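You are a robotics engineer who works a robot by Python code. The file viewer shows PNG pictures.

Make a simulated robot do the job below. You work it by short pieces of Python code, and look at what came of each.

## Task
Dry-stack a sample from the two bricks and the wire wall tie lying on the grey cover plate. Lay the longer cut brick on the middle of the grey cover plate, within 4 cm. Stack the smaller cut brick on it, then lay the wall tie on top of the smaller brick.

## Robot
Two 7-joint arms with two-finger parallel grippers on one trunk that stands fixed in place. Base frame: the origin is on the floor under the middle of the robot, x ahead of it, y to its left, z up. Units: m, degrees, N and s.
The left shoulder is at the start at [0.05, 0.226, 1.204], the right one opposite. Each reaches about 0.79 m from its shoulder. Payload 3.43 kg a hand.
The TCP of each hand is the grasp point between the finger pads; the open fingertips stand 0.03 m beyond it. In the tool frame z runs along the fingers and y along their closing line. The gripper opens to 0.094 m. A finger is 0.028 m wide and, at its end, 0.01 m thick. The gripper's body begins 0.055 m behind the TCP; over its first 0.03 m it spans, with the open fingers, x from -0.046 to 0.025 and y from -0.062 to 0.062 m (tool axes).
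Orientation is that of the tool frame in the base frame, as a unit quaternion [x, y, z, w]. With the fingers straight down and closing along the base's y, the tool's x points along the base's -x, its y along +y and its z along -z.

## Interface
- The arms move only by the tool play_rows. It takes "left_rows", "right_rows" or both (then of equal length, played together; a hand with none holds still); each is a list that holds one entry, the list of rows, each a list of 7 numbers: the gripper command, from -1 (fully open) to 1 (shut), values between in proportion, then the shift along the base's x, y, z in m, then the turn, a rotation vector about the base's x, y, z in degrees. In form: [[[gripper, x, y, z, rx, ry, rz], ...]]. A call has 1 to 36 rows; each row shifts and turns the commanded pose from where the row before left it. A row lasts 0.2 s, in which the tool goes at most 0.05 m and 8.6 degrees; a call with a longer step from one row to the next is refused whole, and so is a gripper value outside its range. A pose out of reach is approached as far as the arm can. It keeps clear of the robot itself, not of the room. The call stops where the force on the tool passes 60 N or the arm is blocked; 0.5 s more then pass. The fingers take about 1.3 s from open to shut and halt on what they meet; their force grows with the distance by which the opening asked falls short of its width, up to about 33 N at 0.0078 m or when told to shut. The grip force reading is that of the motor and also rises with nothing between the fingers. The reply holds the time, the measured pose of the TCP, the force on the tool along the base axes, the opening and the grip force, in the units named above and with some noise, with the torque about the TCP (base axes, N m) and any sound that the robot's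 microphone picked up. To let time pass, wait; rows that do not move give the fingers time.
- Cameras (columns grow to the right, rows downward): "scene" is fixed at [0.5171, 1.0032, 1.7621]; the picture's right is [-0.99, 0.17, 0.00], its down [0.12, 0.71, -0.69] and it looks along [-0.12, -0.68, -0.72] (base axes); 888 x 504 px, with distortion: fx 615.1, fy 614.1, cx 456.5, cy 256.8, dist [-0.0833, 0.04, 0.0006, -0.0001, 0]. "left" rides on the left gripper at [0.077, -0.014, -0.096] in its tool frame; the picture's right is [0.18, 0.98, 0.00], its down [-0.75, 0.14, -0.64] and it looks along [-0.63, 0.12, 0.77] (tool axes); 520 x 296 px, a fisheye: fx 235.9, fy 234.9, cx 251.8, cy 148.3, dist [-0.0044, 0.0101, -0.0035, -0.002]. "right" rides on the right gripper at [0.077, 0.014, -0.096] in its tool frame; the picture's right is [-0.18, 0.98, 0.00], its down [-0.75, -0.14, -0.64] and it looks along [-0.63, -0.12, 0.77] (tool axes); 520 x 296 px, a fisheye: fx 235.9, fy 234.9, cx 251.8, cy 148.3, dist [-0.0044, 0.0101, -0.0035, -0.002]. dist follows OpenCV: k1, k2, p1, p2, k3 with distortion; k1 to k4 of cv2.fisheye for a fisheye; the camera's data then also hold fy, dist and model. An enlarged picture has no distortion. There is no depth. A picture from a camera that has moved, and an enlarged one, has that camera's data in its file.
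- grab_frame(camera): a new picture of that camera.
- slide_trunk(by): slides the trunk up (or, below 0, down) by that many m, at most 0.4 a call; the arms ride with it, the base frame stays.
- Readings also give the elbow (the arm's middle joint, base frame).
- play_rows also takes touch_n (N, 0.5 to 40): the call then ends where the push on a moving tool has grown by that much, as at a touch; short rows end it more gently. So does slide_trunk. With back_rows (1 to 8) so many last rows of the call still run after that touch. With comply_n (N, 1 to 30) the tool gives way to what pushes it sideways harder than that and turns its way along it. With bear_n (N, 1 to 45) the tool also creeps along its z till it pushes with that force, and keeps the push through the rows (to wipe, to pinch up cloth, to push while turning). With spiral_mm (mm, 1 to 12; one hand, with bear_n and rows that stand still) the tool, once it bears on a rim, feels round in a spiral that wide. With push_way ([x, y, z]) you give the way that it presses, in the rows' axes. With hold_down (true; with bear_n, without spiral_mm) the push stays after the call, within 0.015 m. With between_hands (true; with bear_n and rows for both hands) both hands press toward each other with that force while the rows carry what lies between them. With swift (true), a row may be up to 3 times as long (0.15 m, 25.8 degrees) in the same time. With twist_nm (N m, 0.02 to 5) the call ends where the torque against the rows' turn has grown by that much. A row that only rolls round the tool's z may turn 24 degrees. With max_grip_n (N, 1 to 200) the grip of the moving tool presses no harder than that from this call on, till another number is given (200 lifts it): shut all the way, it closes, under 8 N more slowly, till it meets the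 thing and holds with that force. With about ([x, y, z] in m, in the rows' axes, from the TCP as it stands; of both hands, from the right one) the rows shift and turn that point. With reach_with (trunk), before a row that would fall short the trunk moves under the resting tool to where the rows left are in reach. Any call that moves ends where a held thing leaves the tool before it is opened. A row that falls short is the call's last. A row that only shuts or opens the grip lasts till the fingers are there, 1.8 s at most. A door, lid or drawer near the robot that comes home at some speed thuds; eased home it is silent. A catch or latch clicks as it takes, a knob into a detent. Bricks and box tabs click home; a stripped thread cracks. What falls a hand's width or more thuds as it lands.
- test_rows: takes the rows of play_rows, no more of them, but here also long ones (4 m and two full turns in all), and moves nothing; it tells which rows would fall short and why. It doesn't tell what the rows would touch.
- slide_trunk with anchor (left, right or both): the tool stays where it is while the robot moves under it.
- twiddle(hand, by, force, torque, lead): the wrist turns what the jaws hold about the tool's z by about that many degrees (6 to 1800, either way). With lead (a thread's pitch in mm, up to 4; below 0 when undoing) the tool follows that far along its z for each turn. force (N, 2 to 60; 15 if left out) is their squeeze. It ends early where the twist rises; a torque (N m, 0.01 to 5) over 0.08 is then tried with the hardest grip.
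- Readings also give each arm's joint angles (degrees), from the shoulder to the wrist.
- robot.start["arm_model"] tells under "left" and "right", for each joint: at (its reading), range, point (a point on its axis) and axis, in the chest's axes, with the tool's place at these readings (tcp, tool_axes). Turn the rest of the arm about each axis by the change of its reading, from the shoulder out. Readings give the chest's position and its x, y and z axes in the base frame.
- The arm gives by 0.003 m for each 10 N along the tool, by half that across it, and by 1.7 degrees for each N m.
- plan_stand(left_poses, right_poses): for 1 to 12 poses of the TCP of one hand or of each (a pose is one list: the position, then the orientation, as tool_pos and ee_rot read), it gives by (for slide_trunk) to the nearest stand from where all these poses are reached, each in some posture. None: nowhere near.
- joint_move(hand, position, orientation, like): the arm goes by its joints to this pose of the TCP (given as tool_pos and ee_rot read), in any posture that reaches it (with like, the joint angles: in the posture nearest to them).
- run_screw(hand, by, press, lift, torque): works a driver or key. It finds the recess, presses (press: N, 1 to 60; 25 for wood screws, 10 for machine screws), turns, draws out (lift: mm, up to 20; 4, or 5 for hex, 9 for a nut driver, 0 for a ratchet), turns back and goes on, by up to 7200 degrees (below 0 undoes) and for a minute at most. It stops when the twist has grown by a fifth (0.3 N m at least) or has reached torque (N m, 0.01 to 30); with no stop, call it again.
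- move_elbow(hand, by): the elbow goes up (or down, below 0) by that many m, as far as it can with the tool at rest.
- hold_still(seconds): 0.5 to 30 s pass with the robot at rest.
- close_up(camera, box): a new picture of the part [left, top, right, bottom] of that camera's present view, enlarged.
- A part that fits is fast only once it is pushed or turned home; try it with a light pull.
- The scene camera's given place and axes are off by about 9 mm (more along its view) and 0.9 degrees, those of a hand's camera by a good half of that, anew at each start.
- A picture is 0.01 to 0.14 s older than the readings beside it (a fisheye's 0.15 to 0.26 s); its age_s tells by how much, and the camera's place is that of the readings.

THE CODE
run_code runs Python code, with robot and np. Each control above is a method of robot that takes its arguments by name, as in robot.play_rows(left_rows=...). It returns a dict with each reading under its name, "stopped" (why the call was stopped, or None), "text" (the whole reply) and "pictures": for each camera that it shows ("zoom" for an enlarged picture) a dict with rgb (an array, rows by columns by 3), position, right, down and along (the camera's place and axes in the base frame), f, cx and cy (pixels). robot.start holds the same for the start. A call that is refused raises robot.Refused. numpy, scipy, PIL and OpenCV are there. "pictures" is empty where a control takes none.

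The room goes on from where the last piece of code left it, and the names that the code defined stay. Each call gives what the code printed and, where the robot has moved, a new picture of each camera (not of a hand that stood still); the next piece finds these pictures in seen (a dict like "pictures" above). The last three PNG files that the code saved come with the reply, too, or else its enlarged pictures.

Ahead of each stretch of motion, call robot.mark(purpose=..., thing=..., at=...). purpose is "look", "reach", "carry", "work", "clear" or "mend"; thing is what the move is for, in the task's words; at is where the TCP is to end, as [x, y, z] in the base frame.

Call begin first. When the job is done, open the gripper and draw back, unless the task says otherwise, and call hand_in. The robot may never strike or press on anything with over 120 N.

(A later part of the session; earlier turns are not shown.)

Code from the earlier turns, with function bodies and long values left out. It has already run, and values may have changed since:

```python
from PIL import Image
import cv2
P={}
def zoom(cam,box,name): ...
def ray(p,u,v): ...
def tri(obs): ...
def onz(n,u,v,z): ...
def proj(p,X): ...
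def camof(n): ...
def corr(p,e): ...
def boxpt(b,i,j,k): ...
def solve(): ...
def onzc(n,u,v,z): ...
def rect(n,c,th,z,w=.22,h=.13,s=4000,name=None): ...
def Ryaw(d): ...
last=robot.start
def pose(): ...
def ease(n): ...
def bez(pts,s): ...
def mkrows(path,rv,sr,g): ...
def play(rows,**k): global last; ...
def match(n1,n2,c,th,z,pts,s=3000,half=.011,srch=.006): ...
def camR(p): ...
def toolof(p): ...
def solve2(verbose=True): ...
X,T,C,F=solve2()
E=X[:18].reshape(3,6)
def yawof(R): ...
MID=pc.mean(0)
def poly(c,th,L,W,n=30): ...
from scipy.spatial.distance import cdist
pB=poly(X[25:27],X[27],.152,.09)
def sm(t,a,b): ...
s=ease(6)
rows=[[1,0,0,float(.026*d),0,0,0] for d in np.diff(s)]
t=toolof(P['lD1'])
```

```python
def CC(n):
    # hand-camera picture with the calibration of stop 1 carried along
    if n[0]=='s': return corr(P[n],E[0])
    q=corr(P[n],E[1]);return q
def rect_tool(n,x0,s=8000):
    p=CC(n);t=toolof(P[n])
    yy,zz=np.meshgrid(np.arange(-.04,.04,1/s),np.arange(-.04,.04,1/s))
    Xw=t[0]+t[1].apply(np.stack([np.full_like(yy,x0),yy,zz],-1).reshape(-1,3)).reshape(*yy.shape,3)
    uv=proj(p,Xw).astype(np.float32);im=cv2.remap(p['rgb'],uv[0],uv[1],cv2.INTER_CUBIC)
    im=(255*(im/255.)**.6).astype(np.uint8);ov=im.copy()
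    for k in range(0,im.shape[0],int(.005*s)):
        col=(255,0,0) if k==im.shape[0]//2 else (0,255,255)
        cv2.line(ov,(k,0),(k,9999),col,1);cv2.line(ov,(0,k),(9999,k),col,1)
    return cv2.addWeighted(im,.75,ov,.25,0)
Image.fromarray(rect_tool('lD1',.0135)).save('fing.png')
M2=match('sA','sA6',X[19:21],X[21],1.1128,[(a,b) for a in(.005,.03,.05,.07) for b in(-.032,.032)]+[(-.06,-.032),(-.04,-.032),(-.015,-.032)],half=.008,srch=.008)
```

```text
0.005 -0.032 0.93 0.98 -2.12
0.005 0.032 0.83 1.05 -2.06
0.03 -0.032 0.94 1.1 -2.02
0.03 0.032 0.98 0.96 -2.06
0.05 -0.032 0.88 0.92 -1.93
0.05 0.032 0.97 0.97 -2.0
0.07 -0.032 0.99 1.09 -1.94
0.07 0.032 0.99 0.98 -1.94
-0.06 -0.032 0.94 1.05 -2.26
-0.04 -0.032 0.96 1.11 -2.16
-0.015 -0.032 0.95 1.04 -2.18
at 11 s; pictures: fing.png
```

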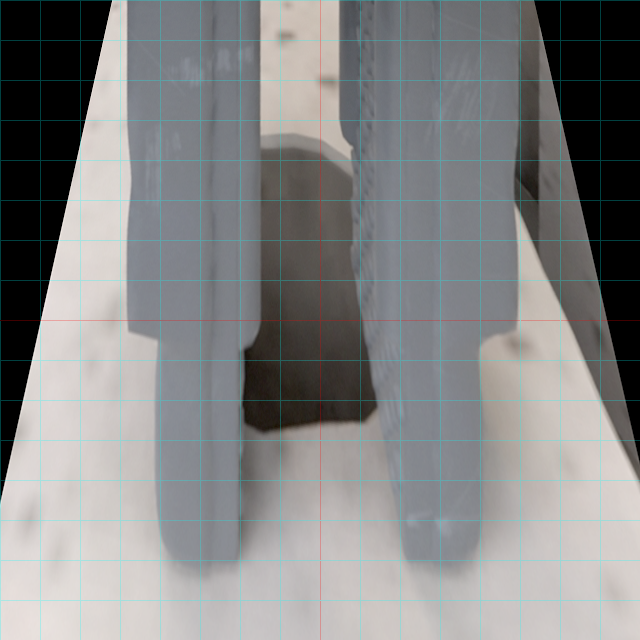

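```python
robot.mark(purpose='mend',thing='longer cut brick',at=[.4906,.5261,1.085])
def gcmd(w): return 1-2*w/.094
p,R=toolof(P['lD1'])
tgt=np.array([.4906,.5261,1.153])
n=17;tt=np.linspace(0,1,n+1)
path=np.tile(p,(n+1,1));path[:,:2]+=np.outer(sm(tt,.1,1),(tgt-p)[:2]);path[:,2]+=(tgt-p)[2]*sm(tt,0,.2)
rv=(Ryaw(205.1)*R.inv()).as_rotvec(degrees=True);print(rv)
rows=mkrows(path,rv,sm(tt,.05,1),gcmd(.045))
play(rows)
zoom('left',[120,30,380,210],'lE3')
zoom('scene',[350,305,480,380],'sA8')
t=toolof(P['lE3']);print(t[0],yawof(t[1]))
```

```text
[ 0.1782  0.1754 90.3022]
max step 0.004370819467144649 8.353276873974584
stopped None {'clock': 15.2, 'left_tool_pos': [0.4921, 0.5253, 1.1524], 'left_ee_rot': [0.976, 0.216, -0.002, 0.002], 'left_wrist_force': [-1.1, -0.1, -0.7], 'left_wrist_torque': [-0.03, 0.03, 0.0], 'left_grip_width': 0.0452, 'left_grasp_force': 0.0, 'left_joint angles': [-41.5, 136.9, 12.0, 53.6, -39.9, 83.8, 8.4], 'left_elbow': [0.2141, 0.4299, 1.3627], "left joints allow a turn about the tool's z of": [190.0, -170.0], 'chest position': [0.0006, -0.0003, 1.2054]}
  > left joints allow a turn about the tool's z of: [190.0, -170.0]
lE3 {'position': array([0.555 , 0.573 , 1.2482]), 'right': array([ 0.5821, -0.8131,  0.0005]), 'down': array([-0.6207, -0.444 ,  0.6462]), 'along': array([-0.5253, -0.3765, -0.7631]), 'f': 380.8, 'cx': 264.4, 'cy': 321.5, 'age_s': 0.185, 'rgb': (520, 520, 3)}
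sA8 {'position': array([0.5171, 1.0032, 1.7621]), 'right': array([-0.986 ,  0.1669,  0.    ]), 'down': array([ 0.1203,  0.7103, -0.6935]), 'along': array([-0.1158, -0.6838, -0.7205]), 'f': 4095.1, 'cx': 722.0, 'cy': -321.5, 'age_s': 0.086, 'rgb': (505, 888, 3)}
[0.491  0.5277 1.1522] [-154.8998   -0.1911    0.0503]
at 15 s; pictures: scene, left, lE3.png, sA8.png
```

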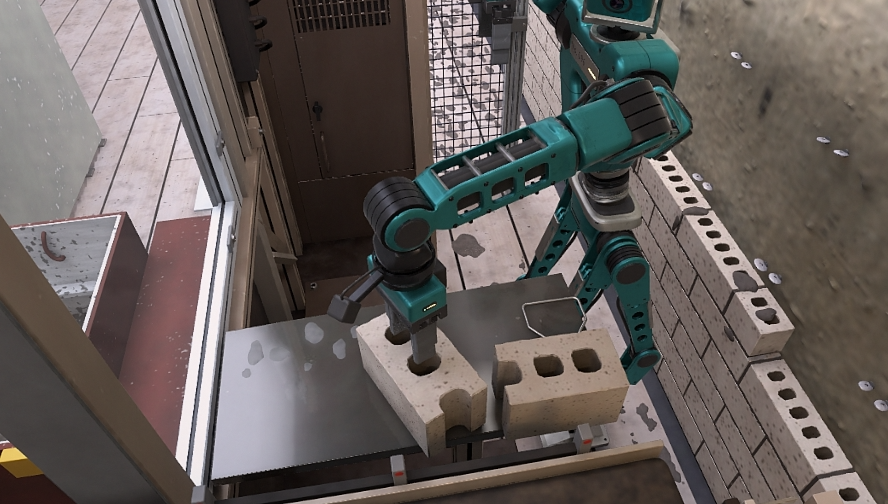

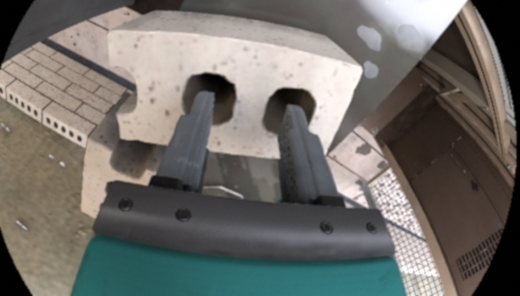

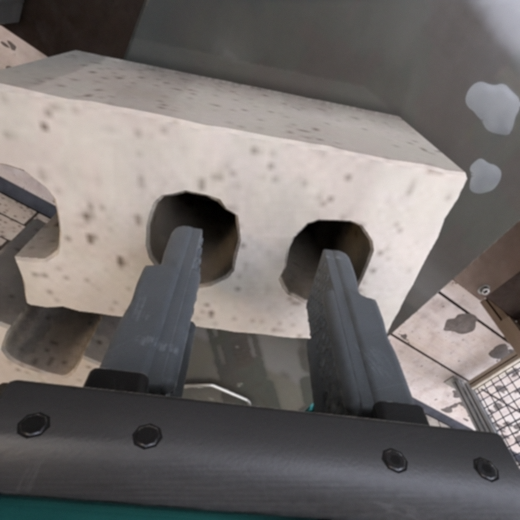

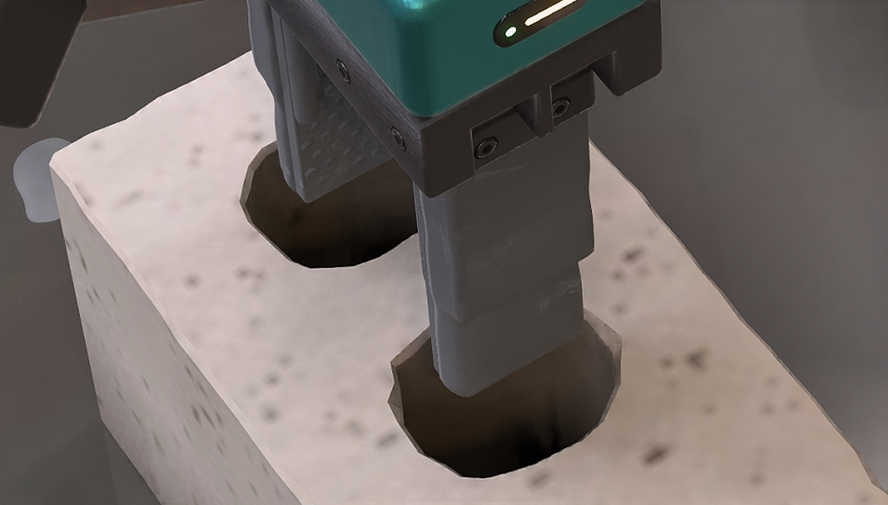

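```python
C=CC
def foot(n,t,w,z,h=.11):
    th=np.radians(yawof(t[1])[0]-90)
    im=rect(n,t[0],th,z,h=h).copy();H,W=im.shape[:2];s=4000
    for sg in(1,-1):
        for (y0,y1,hx,col) in[(w/2,w/2+.01,.014,(0,255,0)),(w/2-.0025,w/2+.014,.015,(255,255,0))]:
            cv2.rectangle(im,(int(W/2+sg*y0*s),int(H/2-hx*s)),(int(W/2+sg*y1*s),int(H/2+hx*s)),col,1)
    return im
Image.fromarray(np.vstack([foot('sA8',t,.0452,1.1128),foot('lE3',t,.0452,1.1128)])).save('cmp.png')
for x in (.014,-.014):
    for y in (-.0226,.0226):
        Xw=t[0]+t[1].apply([x,y,.03]);print(x,y,proj(C('sA8'),Xw),proj(C('lE3'),Xw))
```

```text
0.014 -0.0226 [424.479  373.2376] [203.2373 228.6911]
0.014 0.0226 [299.754  213.8131] [321.9767 247.7956]
-0.014 -0.0226 [549.8453 301.9624] [198.2299 290.0036]
-0.014 0.0226 [422.7864 147.0635] [304.2206 305.0842]
at 15 s; pictures: cmp.png
```

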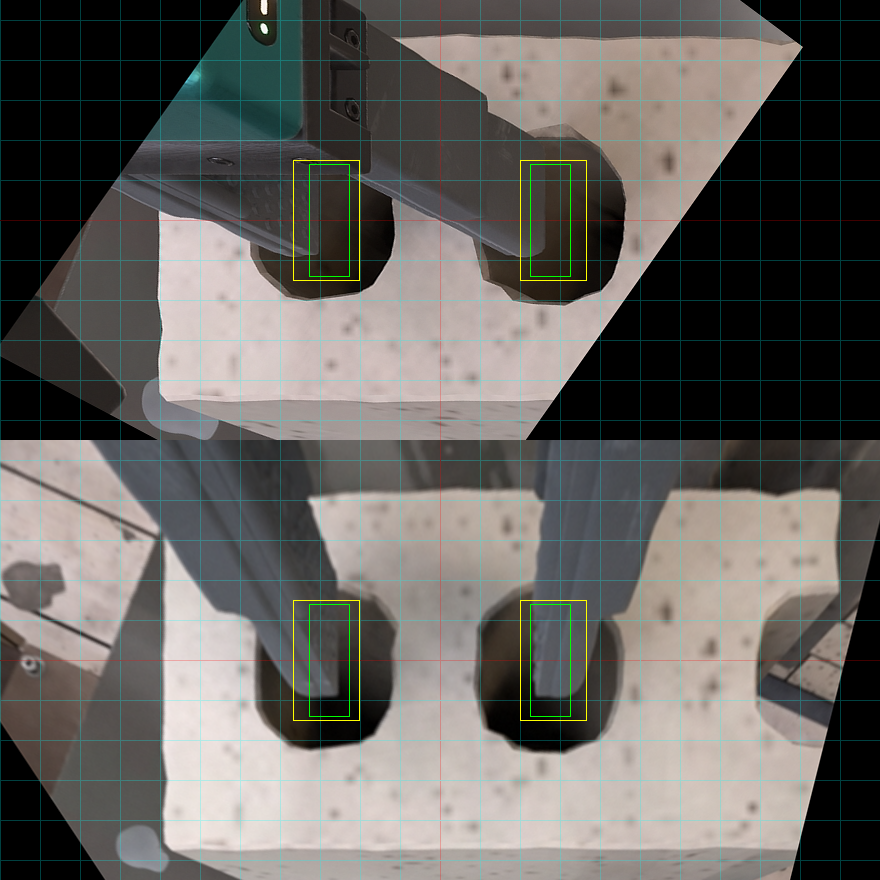

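```python
robot.mark(purpose='reach',thing='longer cut brick',at=[.492,.527,1.085])
dz=[.003,.004]+[.005]*12+[.002]
rows=[[gcmd(.045),0,0,-d,0,0,0] for d in dz]
rows[0][1:3]=[.0011,.0005];rows[1][1:3]=[.0004,.0002]
play(rows,touch_n=8)
zoom('left',[150,60,350,210],'lG3')
zoom('scene',[350,305,480,380],'sA9')
t=toolof(P['lG3']);print(t[0],yawof(t[1]))
```

```text
stopped None {'clock': 18.6, 'left_tool_pos': [0.4933, 0.5269, 1.0828], 'left_ee_rot': [0.977, 0.215, -0.002, 0.002], 'left_wrist_force': [-0.3, -0.8, 0.3], 'left_wrist_torque': [0.01, 0.02, 0.0], 'left_grip_width': 0.0452, 'left_grasp_force': 0.1, 'left_joint angles': [-46.2, 134.4, 11.4, 59.1, -40.6, 74.3, 9.9], 'left_elbow': [0.219, 0.4423, 1.3411], "left joints allow a turn about the tool's z of": [190.0, -170.0], 'chest position': [0.0004, -0.0003, 1.2054]}
  > left joints allow a turn about the tool's z of: [190.0, -170.0]
lG3 {'position': array([0.5551, 0.5727, 1.1789]), 'right': array([ 0.5801, -0.8146, -0.0003]), 'down': array([-0.6219, -0.4431,  0.6456]), 'along': array([-0.526 , -0.3744, -0.7637]), 'f': 546.1, 'cx': 265.1, 'cy': 296.8, 'age_s': 0.17, 'rgb': (520, 520, 3)}
sA9 {'position': array([0.5171, 1.0032, 1.7621]), 'right': array([-0.986 ,  0.1669,  0.    ]), 'down': array([ 0.1203,  0.7103, -0.6935]), 'along': array([-0.1158, -0.6838, -0.7205]), 'f': 4095.1, 'cx': 722.0, 'cy': -321.5, 'age_s': 0.071, 'rgb': (505, 888, 3)}
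[0.491  0.5276 1.0828] [-155.0416   -0.1528   -0.0003]
at 19 s; pictures: scene, left, lG3.png, sA9.png
```

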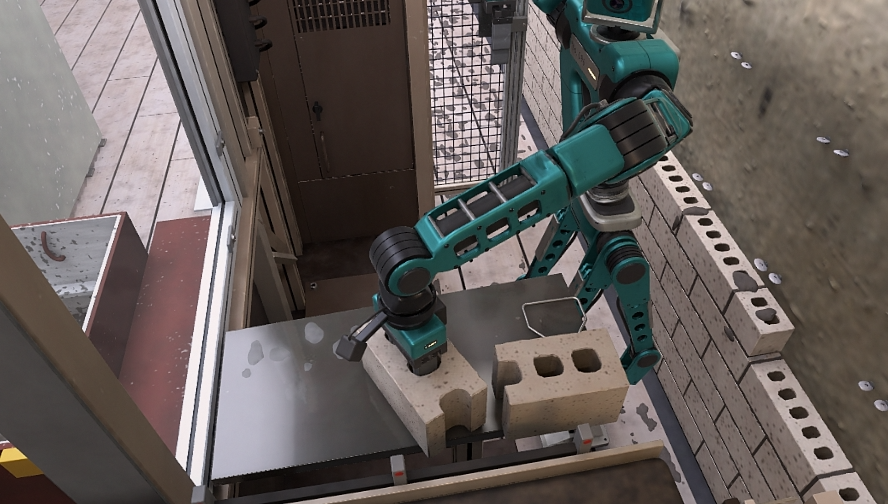

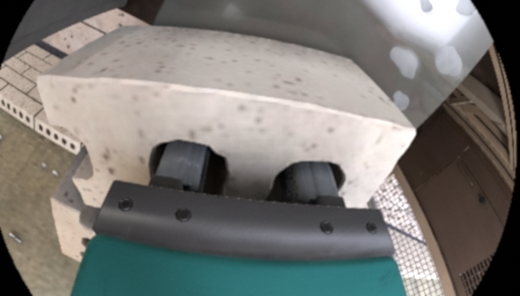

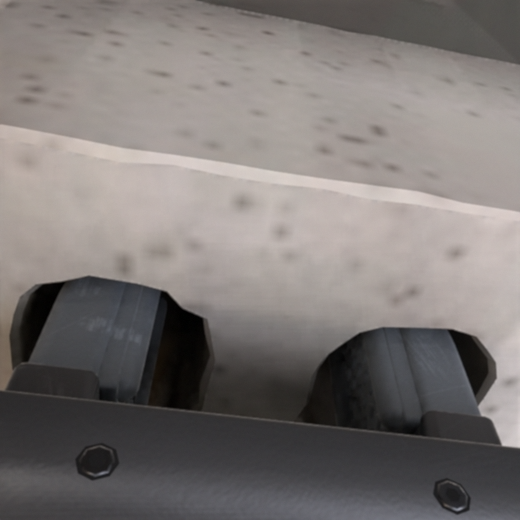

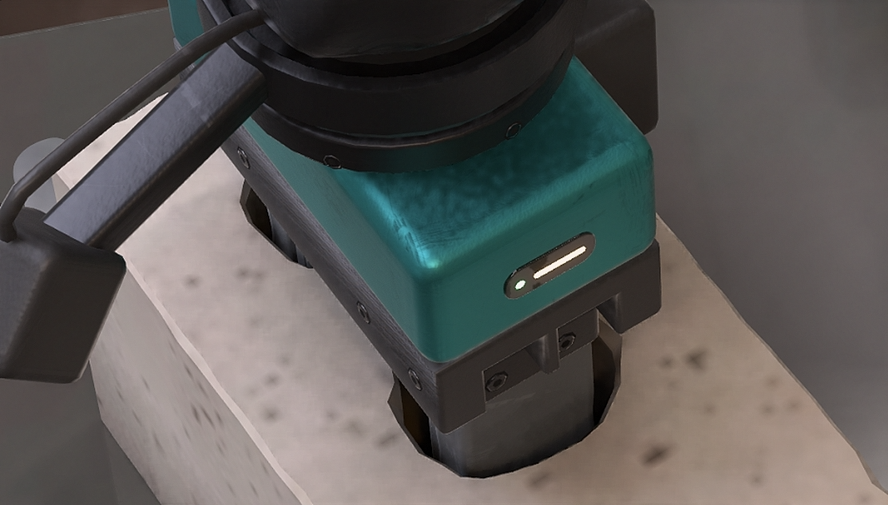

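```python
play([[1,0,0,0,0,0,0]])
robot.mark(purpose='carry',thing='longer cut brick',at=[.509,.491,1.083])
s=ease(5)
rows=[[1,0,0,float(.02*d),0,0,0] for d in np.diff(s)]
play(rows)
zoom('left',[150,60,350,210],'lH3')
zoom('scene',[345,260,505,465],'sA10')
```

```text
stopped None {'clock': 19.4, 'left_tool_pos': [0.4933, 0.5258, 1.0844], 'left_ee_rot': [0.977, 0.215, -0.002, 0.002], 'left_wrist_force': [0.0, -2.7, 0.0], 'left_mean force': [0.49, -1.28, -0.28], 'left_wrist_torque': [0.08, -0.07, 0.01], 'left_grip_width': 0.0296, 'left_grasp_force': 33.2, 'left_joint angles': [-46.4, 134.5, 11.4, 59.1, -40.5, 74.2, 9.9], 'left_elbow': [0.221, 0.4399, 1.3372], "left joints allow a turn about the tool's z of": [190.0, -170.0], 'chest position': [0.0003, -0.0006, 1.2054]}
  > left joints allow a turn about the tool's z of: [190.0, -170.0]
stopped None {'clock': 20.9, 'left_tool_pos': [0.4928, 0.5271, 1.1019], 'left_ee_rot': [0.976, 0.216, -0.001, 0.005], 'left_wrist_force': [-0.8, 1.5, -25.5], 'left_wrist_torque': [-0.34, -0.14, 0.02], 'left_grip_width': 0.0296, 'left_grasp_force': 33.3, 'left_joint angles': [-44.5, 134.9, 11.4, 57.8, -40.1, 76.9, 9.4], 'left_elbow': [0.2146, 0.4403, 1.3432], "left joints allow a turn about the tool's z of": [190.0, -170.0], 'chest position': [0.0018, 0.003, 1.2056]}
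  > left joints allow a turn about the tool's z of: [190.0, -170.0]
lH3 {'position': array([0.557 , 0.5752, 1.1982]), 'right': array([ 0.5809, -0.814 ,  0.0086]), 'down': array([-0.6245, -0.4388,  0.6461]), 'along': array([-0.5221, -0.3808, -0.7632]), 'f': 546.1, 'cx': 265.1, 'cy': 296.8, 'age_s': 0.175, 'rgb': (520, 520, 3)}
sA10 {'position': array([0.5171, 1.0032, 1.7621]), 'right': array([-0.986 ,  0.1669,  0.    ]), 'down': array([ 0.1203,  0.7103, -0.6935]), 'along': array([-0.1158, -0.6838, -0.7205]), 'f': 1494.7, 'cx': 521.4, 'cy': -7.8, 'age_s': 0.076, 'rgb': (505, 888, 3)}
at 21 s; pictures: scene, left, lH3.png, sA10.png
```

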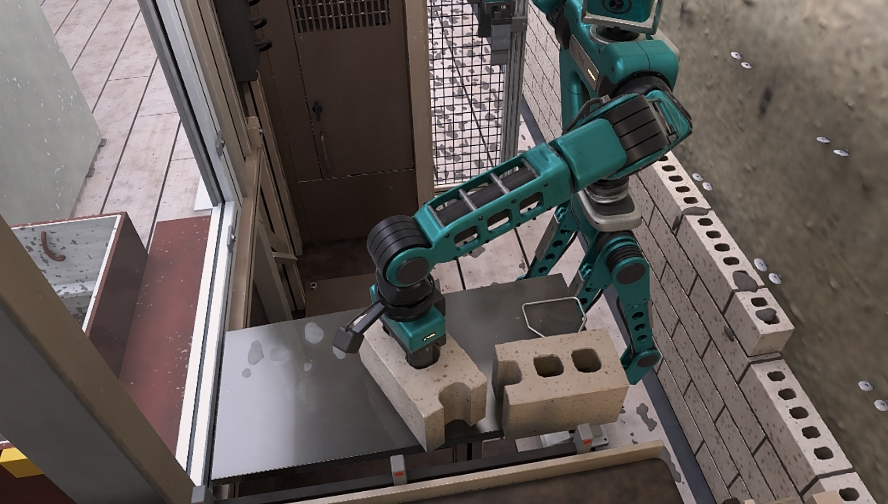

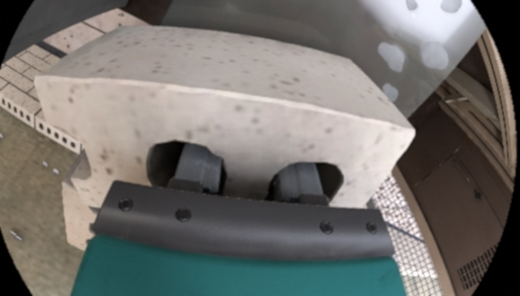

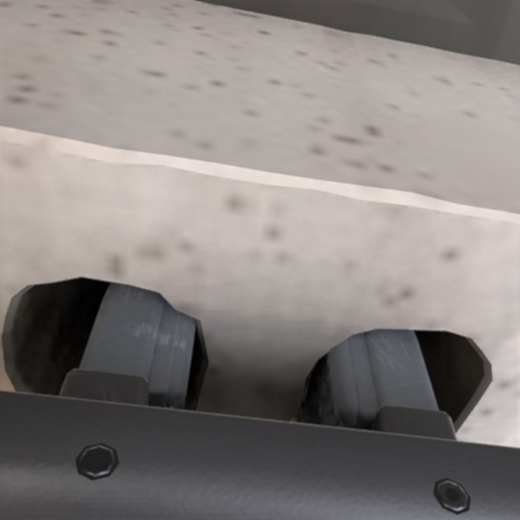

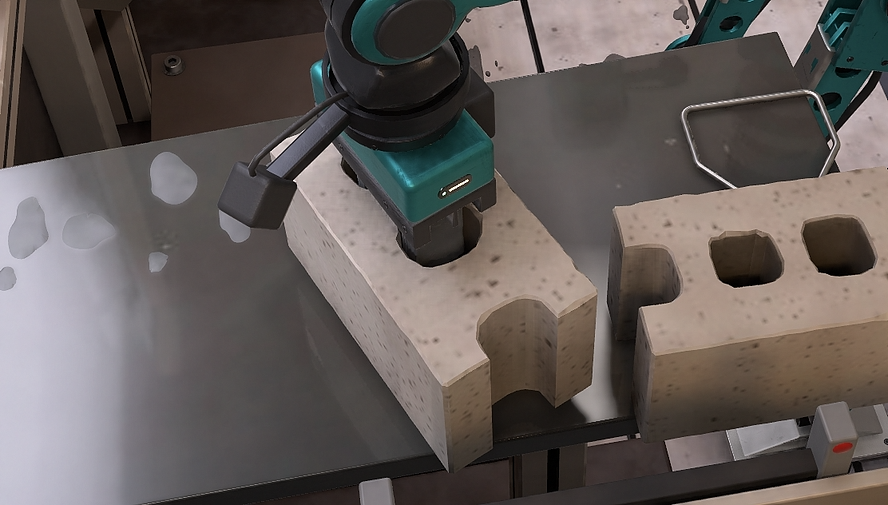

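```python
robot.mark(purpose='carry',thing='longer cut brick',at=[.5095,.491,1.083])
c0=np.array([.486,.541,1.102])
n=16;tt=np.linspace(0,1,n+1)
sxy=sm(tt,0,.8);sr=sm(tt,.17,1)
cen=bez([c0,c0+[.02,-.022,0],[MID[0],MID[1],c0[2]]],sxy)
ang=np.radians(115+67*sr)
path=cen-.0155*np.stack([np.cos(ang),np.sin(ang),0*ang],1)
path[:,2]+=.004*sm(tt,0,.25)-.007*sm(tt,.7,1)
print([round(float(cdist(poly(cen[i],ang[i],.176,.09),pB).min()),3) for i in range(n+1)],path[0],path[-1])
play(mkrows(path,np.array([0,0,67.]),sr,1))
if last['stopped'] is None and last['left_wrist_force'][2]<-20:
    play([[1,0,0,-.003,0,0,0]]*6,touch_n=20)
```

```text
[0.022, 0.023, 0.024, 0.027, 0.028, 0.027, 0.024, 0.02, 0.018, 0.026, 0.03, 0.03, 0.028, 0.025, 0.022, 0.02, 0.02] [0.4926 0.527  1.102 ] [0.5095 0.4911 1.099 ]
max step 0.005651969976306773 7.550103065039952
stopped None {'clock': 24.6, 'left_tool_pos': [0.5116, 0.493, 1.0977], 'left_ee_rot': [0.695, 0.719, -0.003, -0.001], 'left_wrist_force': [0.5, 0.0, -23.9], 'left_wrist_torque': [0.02, -0.38, -0.03], 'left_grip_width': 0.0296, 'left_grasp_force': 33.6, 'left_joint angles': [-46.6, 137.7, 15.2, 59.7, -41.1, 76.1, 81.7], 'left_elbow': [0.2263, 0.4227, 1.349], "left joints allow a turn about the tool's z of": [260.0, -90.0], 'chest position': [0.002, 0.0019, 1.2047]}
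  > left joints allow a turn about the tool's z of: [260.0, -90.0]
stopped None {'clock': 26.1, 'left_tool_pos': [0.5128, 0.4924, 1.0831], 'left_ee_rot': [0.695, 0.719, -0.003, 0.002], 'left_wrist_force': [-0.6, 1.0, -17.6], 'left_wrist_torque': [-0.15, -0.73, 0.02], 'left_grip_width': 0.0296, 'left_grasp_force': 32.6, 'left_joint angles': [-47.9, 137.1, 15.3, 60.5, -41.2, 73.9, 81.9], 'left_elbow': [0.2292, 0.4291, 1.341], "left joints allow a turn about the tool's z of": [260.0, -100.0], 'chest position': [0.0008, 0.0012, 1.2039]}
  > left joints allow a turn about the tool's z of: [260.0, -100.0]
at 26 s; pictures: scene, left
```

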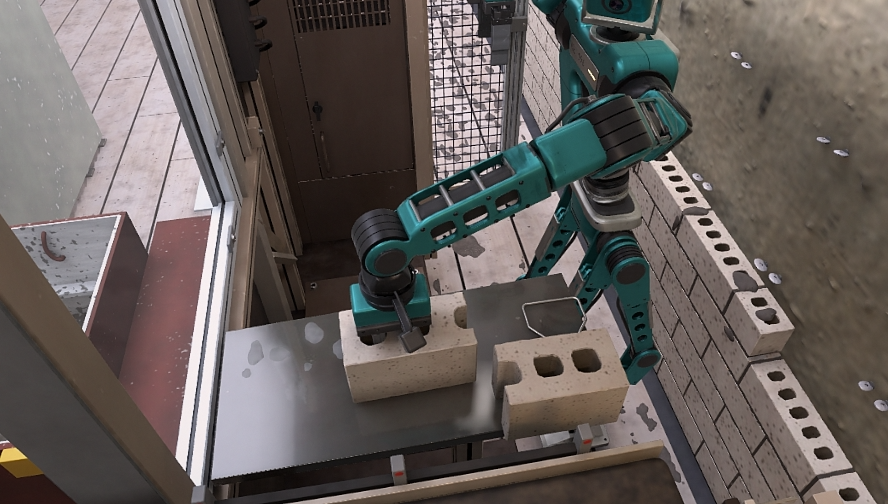

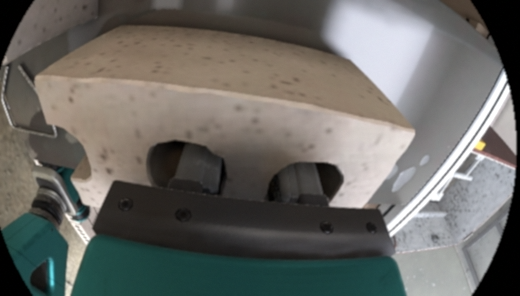

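```python
def tric(obs):
    A=np.zeros((3,3));b=np.zeros(3);rs=[]
    for n,u,v in obs:
        o,d=ray(C(n),u,v);M=np.eye(3)-np.outer(d,d);A+=M;b+=M@o;rs.append((o,M))
    X=np.linalg.solve(A,b)
    return X,[round(float(np.linalg.norm(M@(X-o))),4) for o,M in rs]
print(tric([('l0',410,428),('s1',778,333)]),tric([('l0',280,495),('s1',412,392)]),tric([('l0',448,457),('s1',781,366)]))
zoom('left',[415,130,510,260],'lR')
zoom('scene',[380,400,700,504],'sR')
zoom('scene',[490,325,630,405],'sB2')
Image.fromarray(np.vstack([rect('sB2',X[25:27],X[27],1.1118,h=.11),rect('l2',X[25:27],X[27],1.1118,h=.11)])).save('cmp.png')
```

```text
(array([0.3422, 0.7261, 1.218 ]), [0.0025, 0.0025]) (array([0.521 , 0.7278, 1.2164]), [0.0035, 0.0035]) (array([0.3528, 0.7546, 1.2407]), [0.0016, 0.0016])
lR {'position': array([0.4955, 0.5678, 1.179 ]), 'right': array([ 0.9762,  0.2169, -0.0033]), 'down': array([ 0.1679, -0.7456,  0.6449]), 'along': array([ 0.1374, -0.6301, -0.7643]), 'f': 227.8, 'cx': 31.4, 'cy': 31.4, 'age_s': 0.185, 'rgb': (520, 520, 3)}
sR {'position': array([0.5171, 1.0032, 1.7621]), 'right': array([-0.986 ,  0.1669,  0.    ]), 'down': array([ 0.1203,  0.7103, -0.6935]), 'along': array([-0.1158, -0.6838, -0.7205]), 'f': 1671.8, 'cx': 210.6, 'cy': -231.9, 'age_s': 0.086, 'rgb': (505, 888, 3)}
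sB2 {'position': array([0.5171, 1.0032, 1.7621]), 'right': array([-0.986 ,  0.1669,  0.    ]), 'down': array([ 0.1203,  0.7103, -0.6935]), 'along': array([-0.1158, -0.6838, -0.7205]), 'f': 3802.6, 'cx': -201.8, 'cy': -422.6, 'age_s': 0.086, 'rgb': (505, 888, 3)}
at 26 s; pictures: sR.png, sB2.png, cmp.png
```

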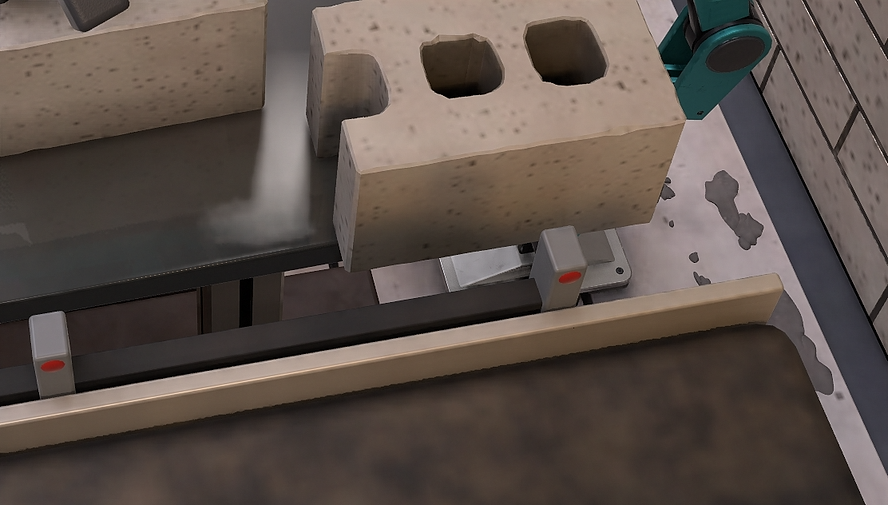

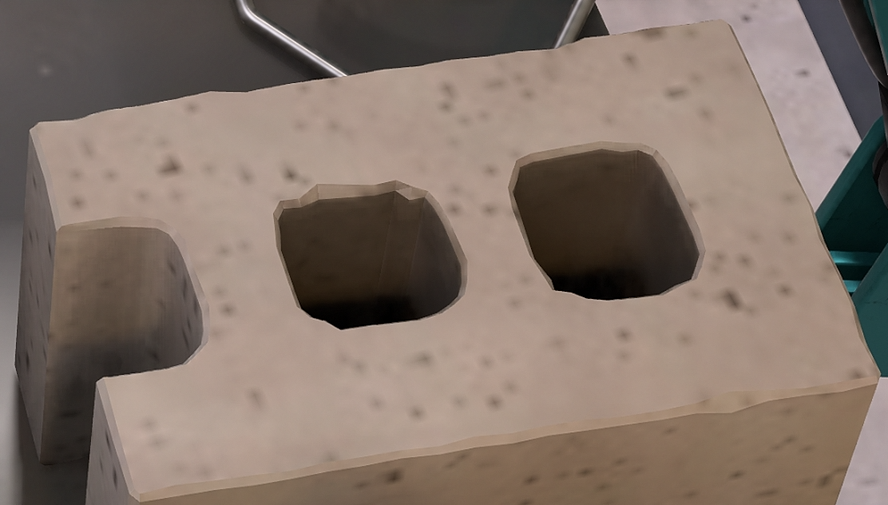

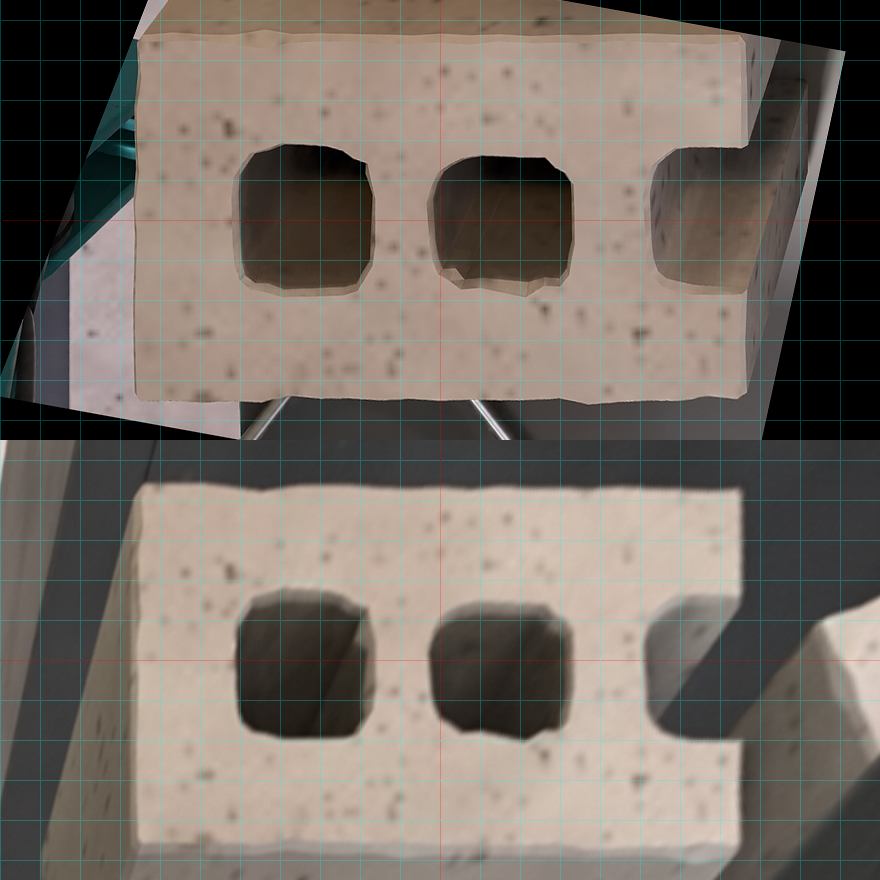

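```python
tH=toolof(P['lH3'])
for uv in[(218,200),(232,162),(250,160),(250,228),(278,228),(275,130)]:
    o,d=ray(C('sA10'),*uv);o=tH[1].inv().apply(o-tH[0]);d=tH[1].inv().apply(d)
    print(uv,[o+d*(y-o[1])/d[1] for y in(0,-.016,-.032)])
t=toolof(P['lR']);print(t[0],yawof(t[1]))
p=np.array([.5115,.4925,1.080])
hovB=np.array([.3275,.5848,1.156])
from scipy.interpolate import PchipInterpolator
n=22;tt=np.linspace(0,1,n+1)
path=np.tile(p,(n+1,1))
path[:,:2]+=np.outer(sm(tt,.33,.95),(hovB-p)[:2])
path[:,2]+=.098*sm(tt,0,.42)+(hovB[2]-p[2]-.098)*sm(tt,.65,1)
gg=np.where(tt[1:]>.4,gcmd(.089),gcmd(.045))
print(np.c_[path[1:],gg])
rowsB=mkrows(path,np.array([0,0,-1.8]),sm(tt,.4,.9),gg)
print(robot.test_rows(left_rows=[rowsB])['text'])
```

```text
(218, 200) [array([ 0.097 ,  0.    , -0.1025]), array([ 0.1016, -0.016 , -0.1241]), array([ 0.1062, -0.032 , -0.1457])]
(232, 162) [array([ 0.0867,  0.    , -0.1231]), array([ 0.0917, -0.016 , -0.1439]), array([ 0.0967, -0.032 , -0.1647])]
(250, 160) [array([ 0.0783,  0.    , -0.1184]), array([ 0.0836, -0.016 , -0.1394]), array([ 0.0889, -0.032 , -0.1603])]
(250, 228) [array([ 0.0853,  0.    , -0.0709]), array([ 0.0903, -0.016 , -0.0938]), array([ 0.0954, -0.032 , -0.1166])]
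(278, 228) [array([ 0.0717,  0.    , -0.0598]), array([ 0.0773, -0.016 , -0.0831]), array([ 0.0829, -0.032 , -0.1063])]
(275, 130) [array([ 0.0639,  0.    , -0.1298]), array([ 0.0698, -0.016 , -0.1503]), array([ 0.0757, -0.032 , -0.1709])]
[0.5117 0.4912 1.0828] [-87.9705  -0.1309  -0.1826]
[[ 0.5115  0.4925  1.0832  0.0426]
 [ 0.5115  0.4925  1.0918  0.0426]
 [ 0.5115  0.4925  1.1043  0.0426]
 [ 0.5115  0.4925  1.1192  0.0426]
 [ 0.5115  0.4925  1.135   0.0426]
 [ 0.5115  0.4925  1.1503  0.0426]
 [ 0.5115  0.4925  1.1635  0.0426]
 [ 0.5099  0.4933  1.1732  0.0426]
 [ 0.5033  0.4966  1.1778 -0.8936]
 [ 0.4922  0.5022  1.178  -0.8936]
 [ 0.4776  0.5095  1.178  -0.8936]
 [ 0.4603  0.5182  1.178  -0.8936]
 [ 0.4412  0.5278  1.178  -0.8936]
 [ 0.4211  0.5378  1.178  -0.8936]
 [ 0.401   0.5479  1.1775 -0.8936]
 [ 0.3817  0.5576  1.1753 -0.8936]
 [ 0.364   0.5665  1.1718 -0.8936]
 [ 0.3489  0.5741  1.1676 -0.8936]
 [ 0.3372  0.5799  1.1634 -0.8936]
 [ 0.3298  0.5836  1.1597 -0.8936]
 [ 0.3275  0.5848  1.157  -0.8936]
 [ 0.3275  0.5848  1.156  -0.8936]]
max step 0.022517166118989258 0.2444537941397449
every row is in reach
at 26 s; pictures: scene
```

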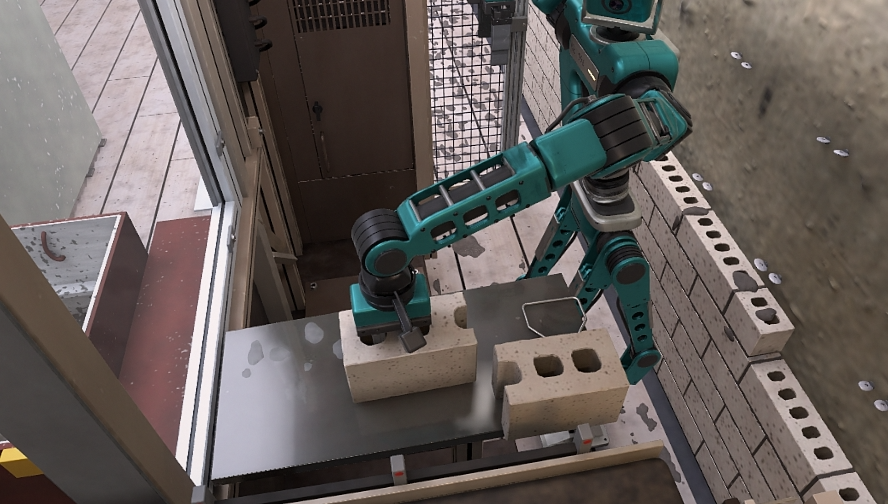

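```python
robot.mark(purpose='carry',thing='longer cut brick',at=[.511,.492,1.080])
play([[1,0,0,-.002,0,0,0]]*2,touch_n=18)
if last['left_wrist_force'][2]>-10:
    robot.mark(purpose='clear',thing='longer cut brick',at=[.511,.492,1.17])
    play([[gcmd(.045),0,0,0,0,0,0]])
    if np.linalg.norm(last['left_wrist_force'])<3:
        p,R=pose();t=toolof(robot.grab_frame(camera='left')['pictures']['left']);p=(p+t[0])/2;print(p,yawof(t[1]))
        n=20;tt=np.linspace(0,1,n+1)
        path=np.tile(p,(n+1,1))
        path[:,:2]+=np.outer(sm(tt,.33,.95),(hovB-p)[:2])
        path[:,2]+=.096*sm(tt,0,.42)+(hovB[2]-p[2]-.096)*sm(tt,.65,1)
        gg=np.where(tt[1:]>.42,gcmd(.089),gcmd(.045))
        rv=(Ryaw(270.2)*t[1].inv()).as_rotvec(degrees=True);print(rv)
        robot.mark(purpose='reach',thing='smaller cut brick',at=[.3275,.5848,1.085])
        play(mkrows(path,rv,sm(tt,.4,.9),gg))
        zoom('left',[120,30,400,210],'lI3')
        zoom('scene',[490,325,630,405],'sB3')
        t=toolof(P['lI3']);print(t[0],yawof(t[1]))
        w=last['left_grip_width']
        Image.fromarray(np.vstack([foot('sB3',t,w,1.1118),foot('lI3',t,w,1.1118)])).save('cmp.png')
```

```text
stopped None {'clock': 26.7, 'left_tool_pos': [0.5128, 0.4922, 1.0831], 'left_ee_rot': [0.696, 0.718, -0.002, 0.001], 'left_wrist_force': [0.1, 1.6, -11.5], 'left_wrist_torque': [-0.47, -0.46, 0.07], 'left_grip_width': 0.0296, 'left_grasp_force': 32.9, 'left_joint angles': [-48.1, 137.2, 15.3, 60.4, -41.1, 73.9, 81.7], 'left_elbow': [0.2292, 0.4291, 1.341], "left joints allow a turn about the tool's z of": [260.0, -100.0], 'chest position': [0.0004, 0.0007, 1.2039]}
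  > left joints allow a turn about the tool's z of: [260.0, -100.0]
at 27 s; pictures: scene
```

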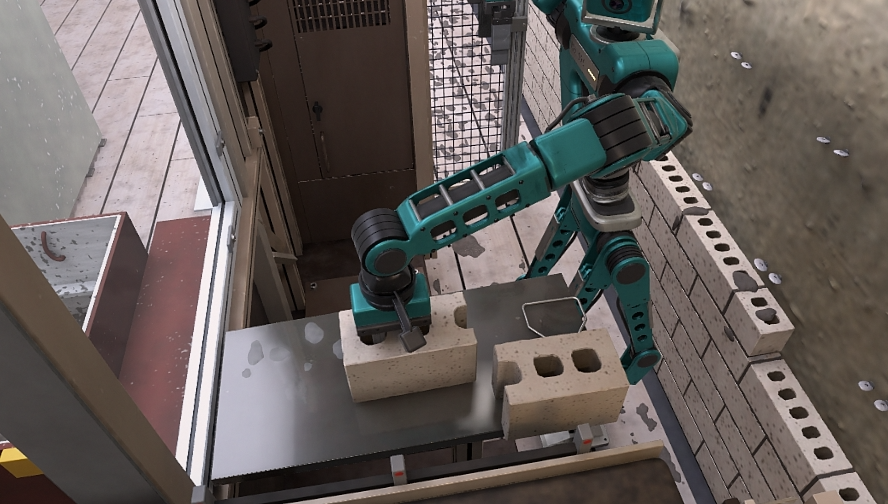

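```python
robot.mark(purpose='clear',thing='longer cut brick',at=[.511,.492,1.17])
play([[1,0,0,-.002,0,0,0],[gcmd(.045),0,0,0,0,0,0]])
if np.linalg.norm(last['left_wrist_force'])<4:
    p,R=pose();t=toolof(robot.grab_frame(camera='left')['pictures']['left']);p=(p+t[0])/2;print(p,yawof(t[1]))
    n=20;tt=np.linspace(0,1,n+1)
    path=np.tile(p,(n+1,1))
    path[:,:2]+=np.outer(sm(tt,.33,.95),(hovB-p)[:2])
    path[:,2]+=.096*sm(tt,0,.42)+(hovB[2]-p[2]-.096)*sm(tt,.65,1)
    gg=np.where(tt[1:]>.42,gcmd(.089),gcmd(.045))
    rv=(Ryaw(270.2)*t[1].inv()).as_rotvec(degrees=True);print(rv)
    robot.mark(purpose='reach',thing='smaller cut brick',at=[.3275,.5848,1.085])
    play(mkrows(path,rv,sm(tt,.4,.9),gg))
    zoom('left',[120,30,400,210],'lI3')
    zoom('scene',[490,325,630,405],'sB3')
    t=toolof(P['lI3']);print(t[0],yawof(t[1]))
    w=last['left_grip_width']
    Image.fromarray(np.vstack([foot('sB3',t,w,1.1118),foot('lI3',t,w,1.1118)])).save('cmp.png')
```

```text
stopped None {'clock': 27.6, 'left_tool_pos': [0.5096, 0.4916, 1.0762], 'left_ee_rot': [0.696, 0.718, -0.002, 0.001], 'left_wrist_force': [0.6, 0.4, -0.2], 'left_wrist_torque': [-0.02, 0.02, 0.0], 'left_grip_width': 0.0448, 'left_grasp_force': 0.0, 'left_joint angles': [-48.5, 136.8, 15.1, 61.1, -41.2, 72.9, 81.9], 'left_elbow': [0.233, 0.4313, 1.3389], "left joints allow a turn about the tool's z of": [260.0, -100.0], 'chest position': [0.0002, -0.0004, 1.2056]}
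  > left joints allow a turn about the tool's z of: [260.0, -100.0]
[0.5095 0.4914 1.0769] [-88.1137  -0.1612  -0.0683]
[ 0.1625 -0.0654 -1.6862]
max step 0.024634763451552435 0.2508980153965984
stopped None {'clock': 31.8, 'left_tool_pos': [0.3277, 0.5836, 1.1563], 'left_ee_rot': [0.705, 0.71, 0.003, 0.001], 'left_wrist_force': [0.6, 0.8, 0.1], 'left_wrist_torque': [0.0, -0.02, 0.04], 'left_grip_width': 0.0892, 'left_grasp_force': 0.0, 'left_joint angles': [10.0, 118.3, -16.5, 83.3, -62.0, 88.2, 76.6], 'left_elbow': [0.0438, 0.496, 1.3414], "left joints allow a turn about the tool's z of": [250.0, -120.0], 'chest position': [0.0001, -0.0001, 1.2039]}
  > left joints allow a turn about the tool's z of: [250.0, -120.0]
lI3 {'position': array([0.3127, 0.6601, 1.2542]), 'right': array([0.9821, 0.1883, 0.0069]), 'down': array([ 0.1404, -0.7556,  0.6399]), 'along': array([ 0.1257, -0.6275, -0.7684]), 'f': 345.2, 'cx': 239.7, 'cy': 318.1, 'age_s': 0.158, 'rgb': (520, 520, 3)}
sB3 {'position': array([0.5171, 1.0032, 1.7621]), 'right': array([-0.986 ,  0.1669,  0.    ]), 'down': array([ 0.1203,  0.7103, -0.6935]), 'along': array([-0.1158, -0.6838, -0.7205]), 'f': 3802.6, 'cx': -201.8, 'cy': -422.6, 'age_s': 0.093, 'rgb': (505, 888, 3)}
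[0.3275 0.5839 1.1575] [-89.6427   0.3419   0.325 ]
at 32 s; pictures: scene, left, lI3.png, sB3.png, cmp.png
```

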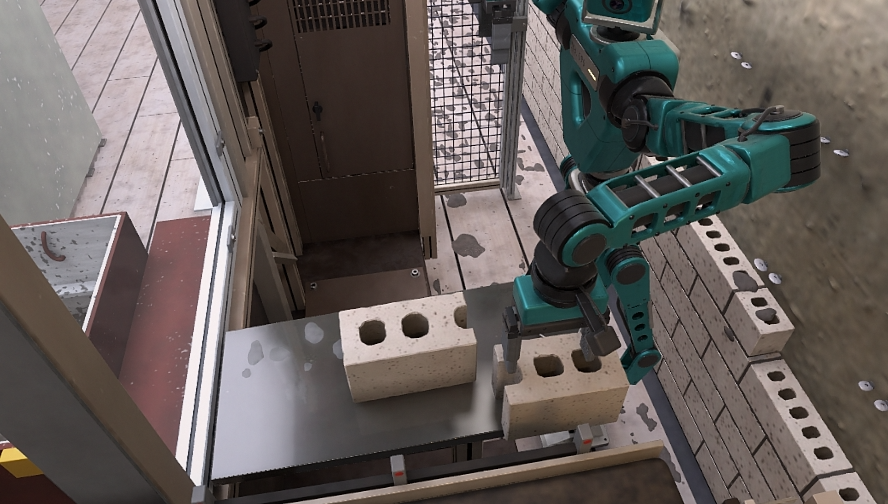

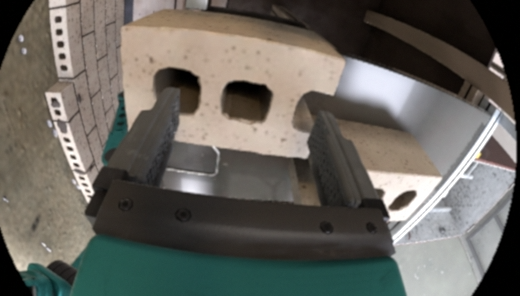

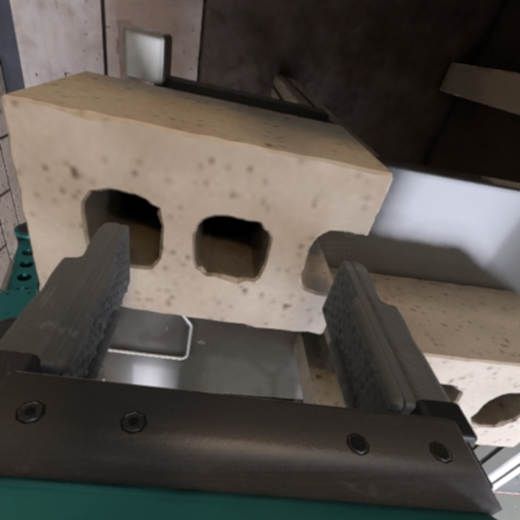

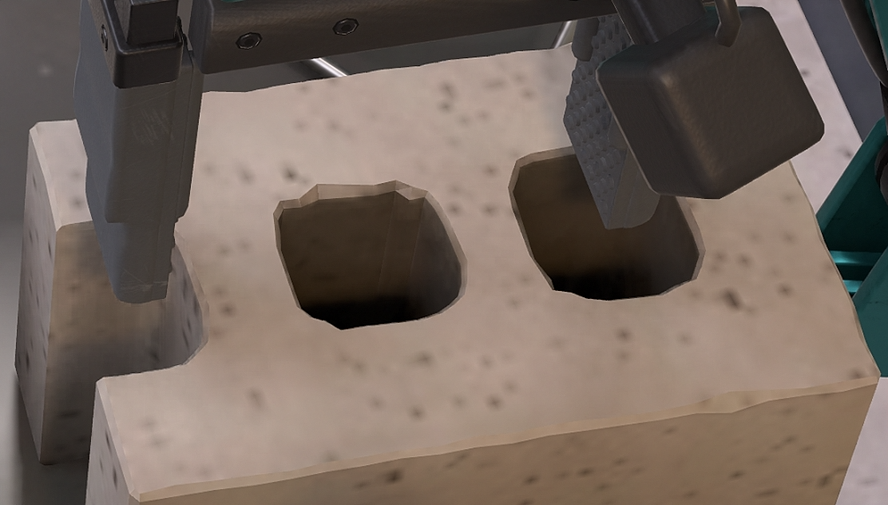

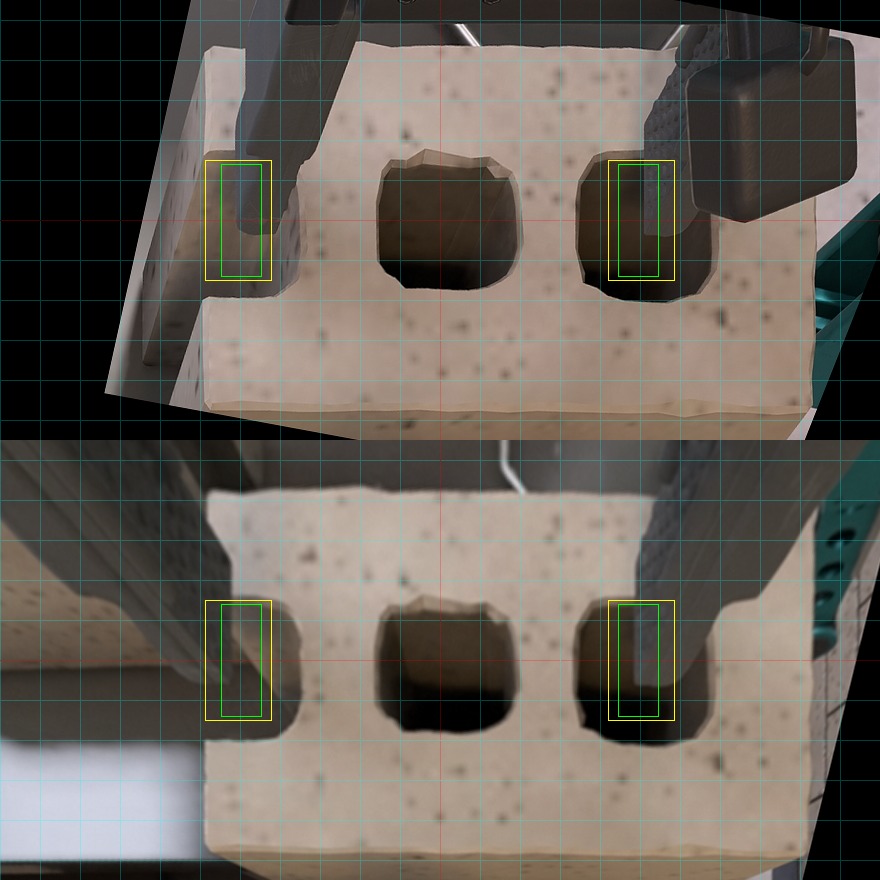

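```python
for x in (.0137,-.0137):
    for y in (-.0446,.0446):
        Xw=t[0]+t[1].apply([x,y,.03]);print(x,y,proj(C('sB3'),Xw),proj(C('lI3'),Xw))
zoom('scene',[325,280,495,410],'sA11')
Image.fromarray(rect('sA11',MID,np.radians(2),1.1128)).save('rA.png')
```

```text
0.0137 -0.0446 [602.6368 231.2237] [128.9547 225.7611]
0.0137 0.0446 [166.2123 298.8189] [341.303  259.8791]
-0.0137 -0.0446 [558.8205 121.3343] [130.6169 282.018 ]
-0.0137 0.0446 [132.6304 185.6229] [320.5918 309.0818]
sA11 {'position': array([0.5171, 1.0032, 1.7621]), 'right': array([-0.986 ,  0.1669,  0.    ]), 'down': array([ 0.1203,  0.7103, -0.6935]), 'along': array([-0.1158, -0.6838, -0.7205]), 'f': 2361.4, 'cx': 624.1, 'cy': -89.3, 'age_s': 0.093, 'rgb': (505, 888, 3)}
at 32 s; pictures: sA11.png, rA.png
```

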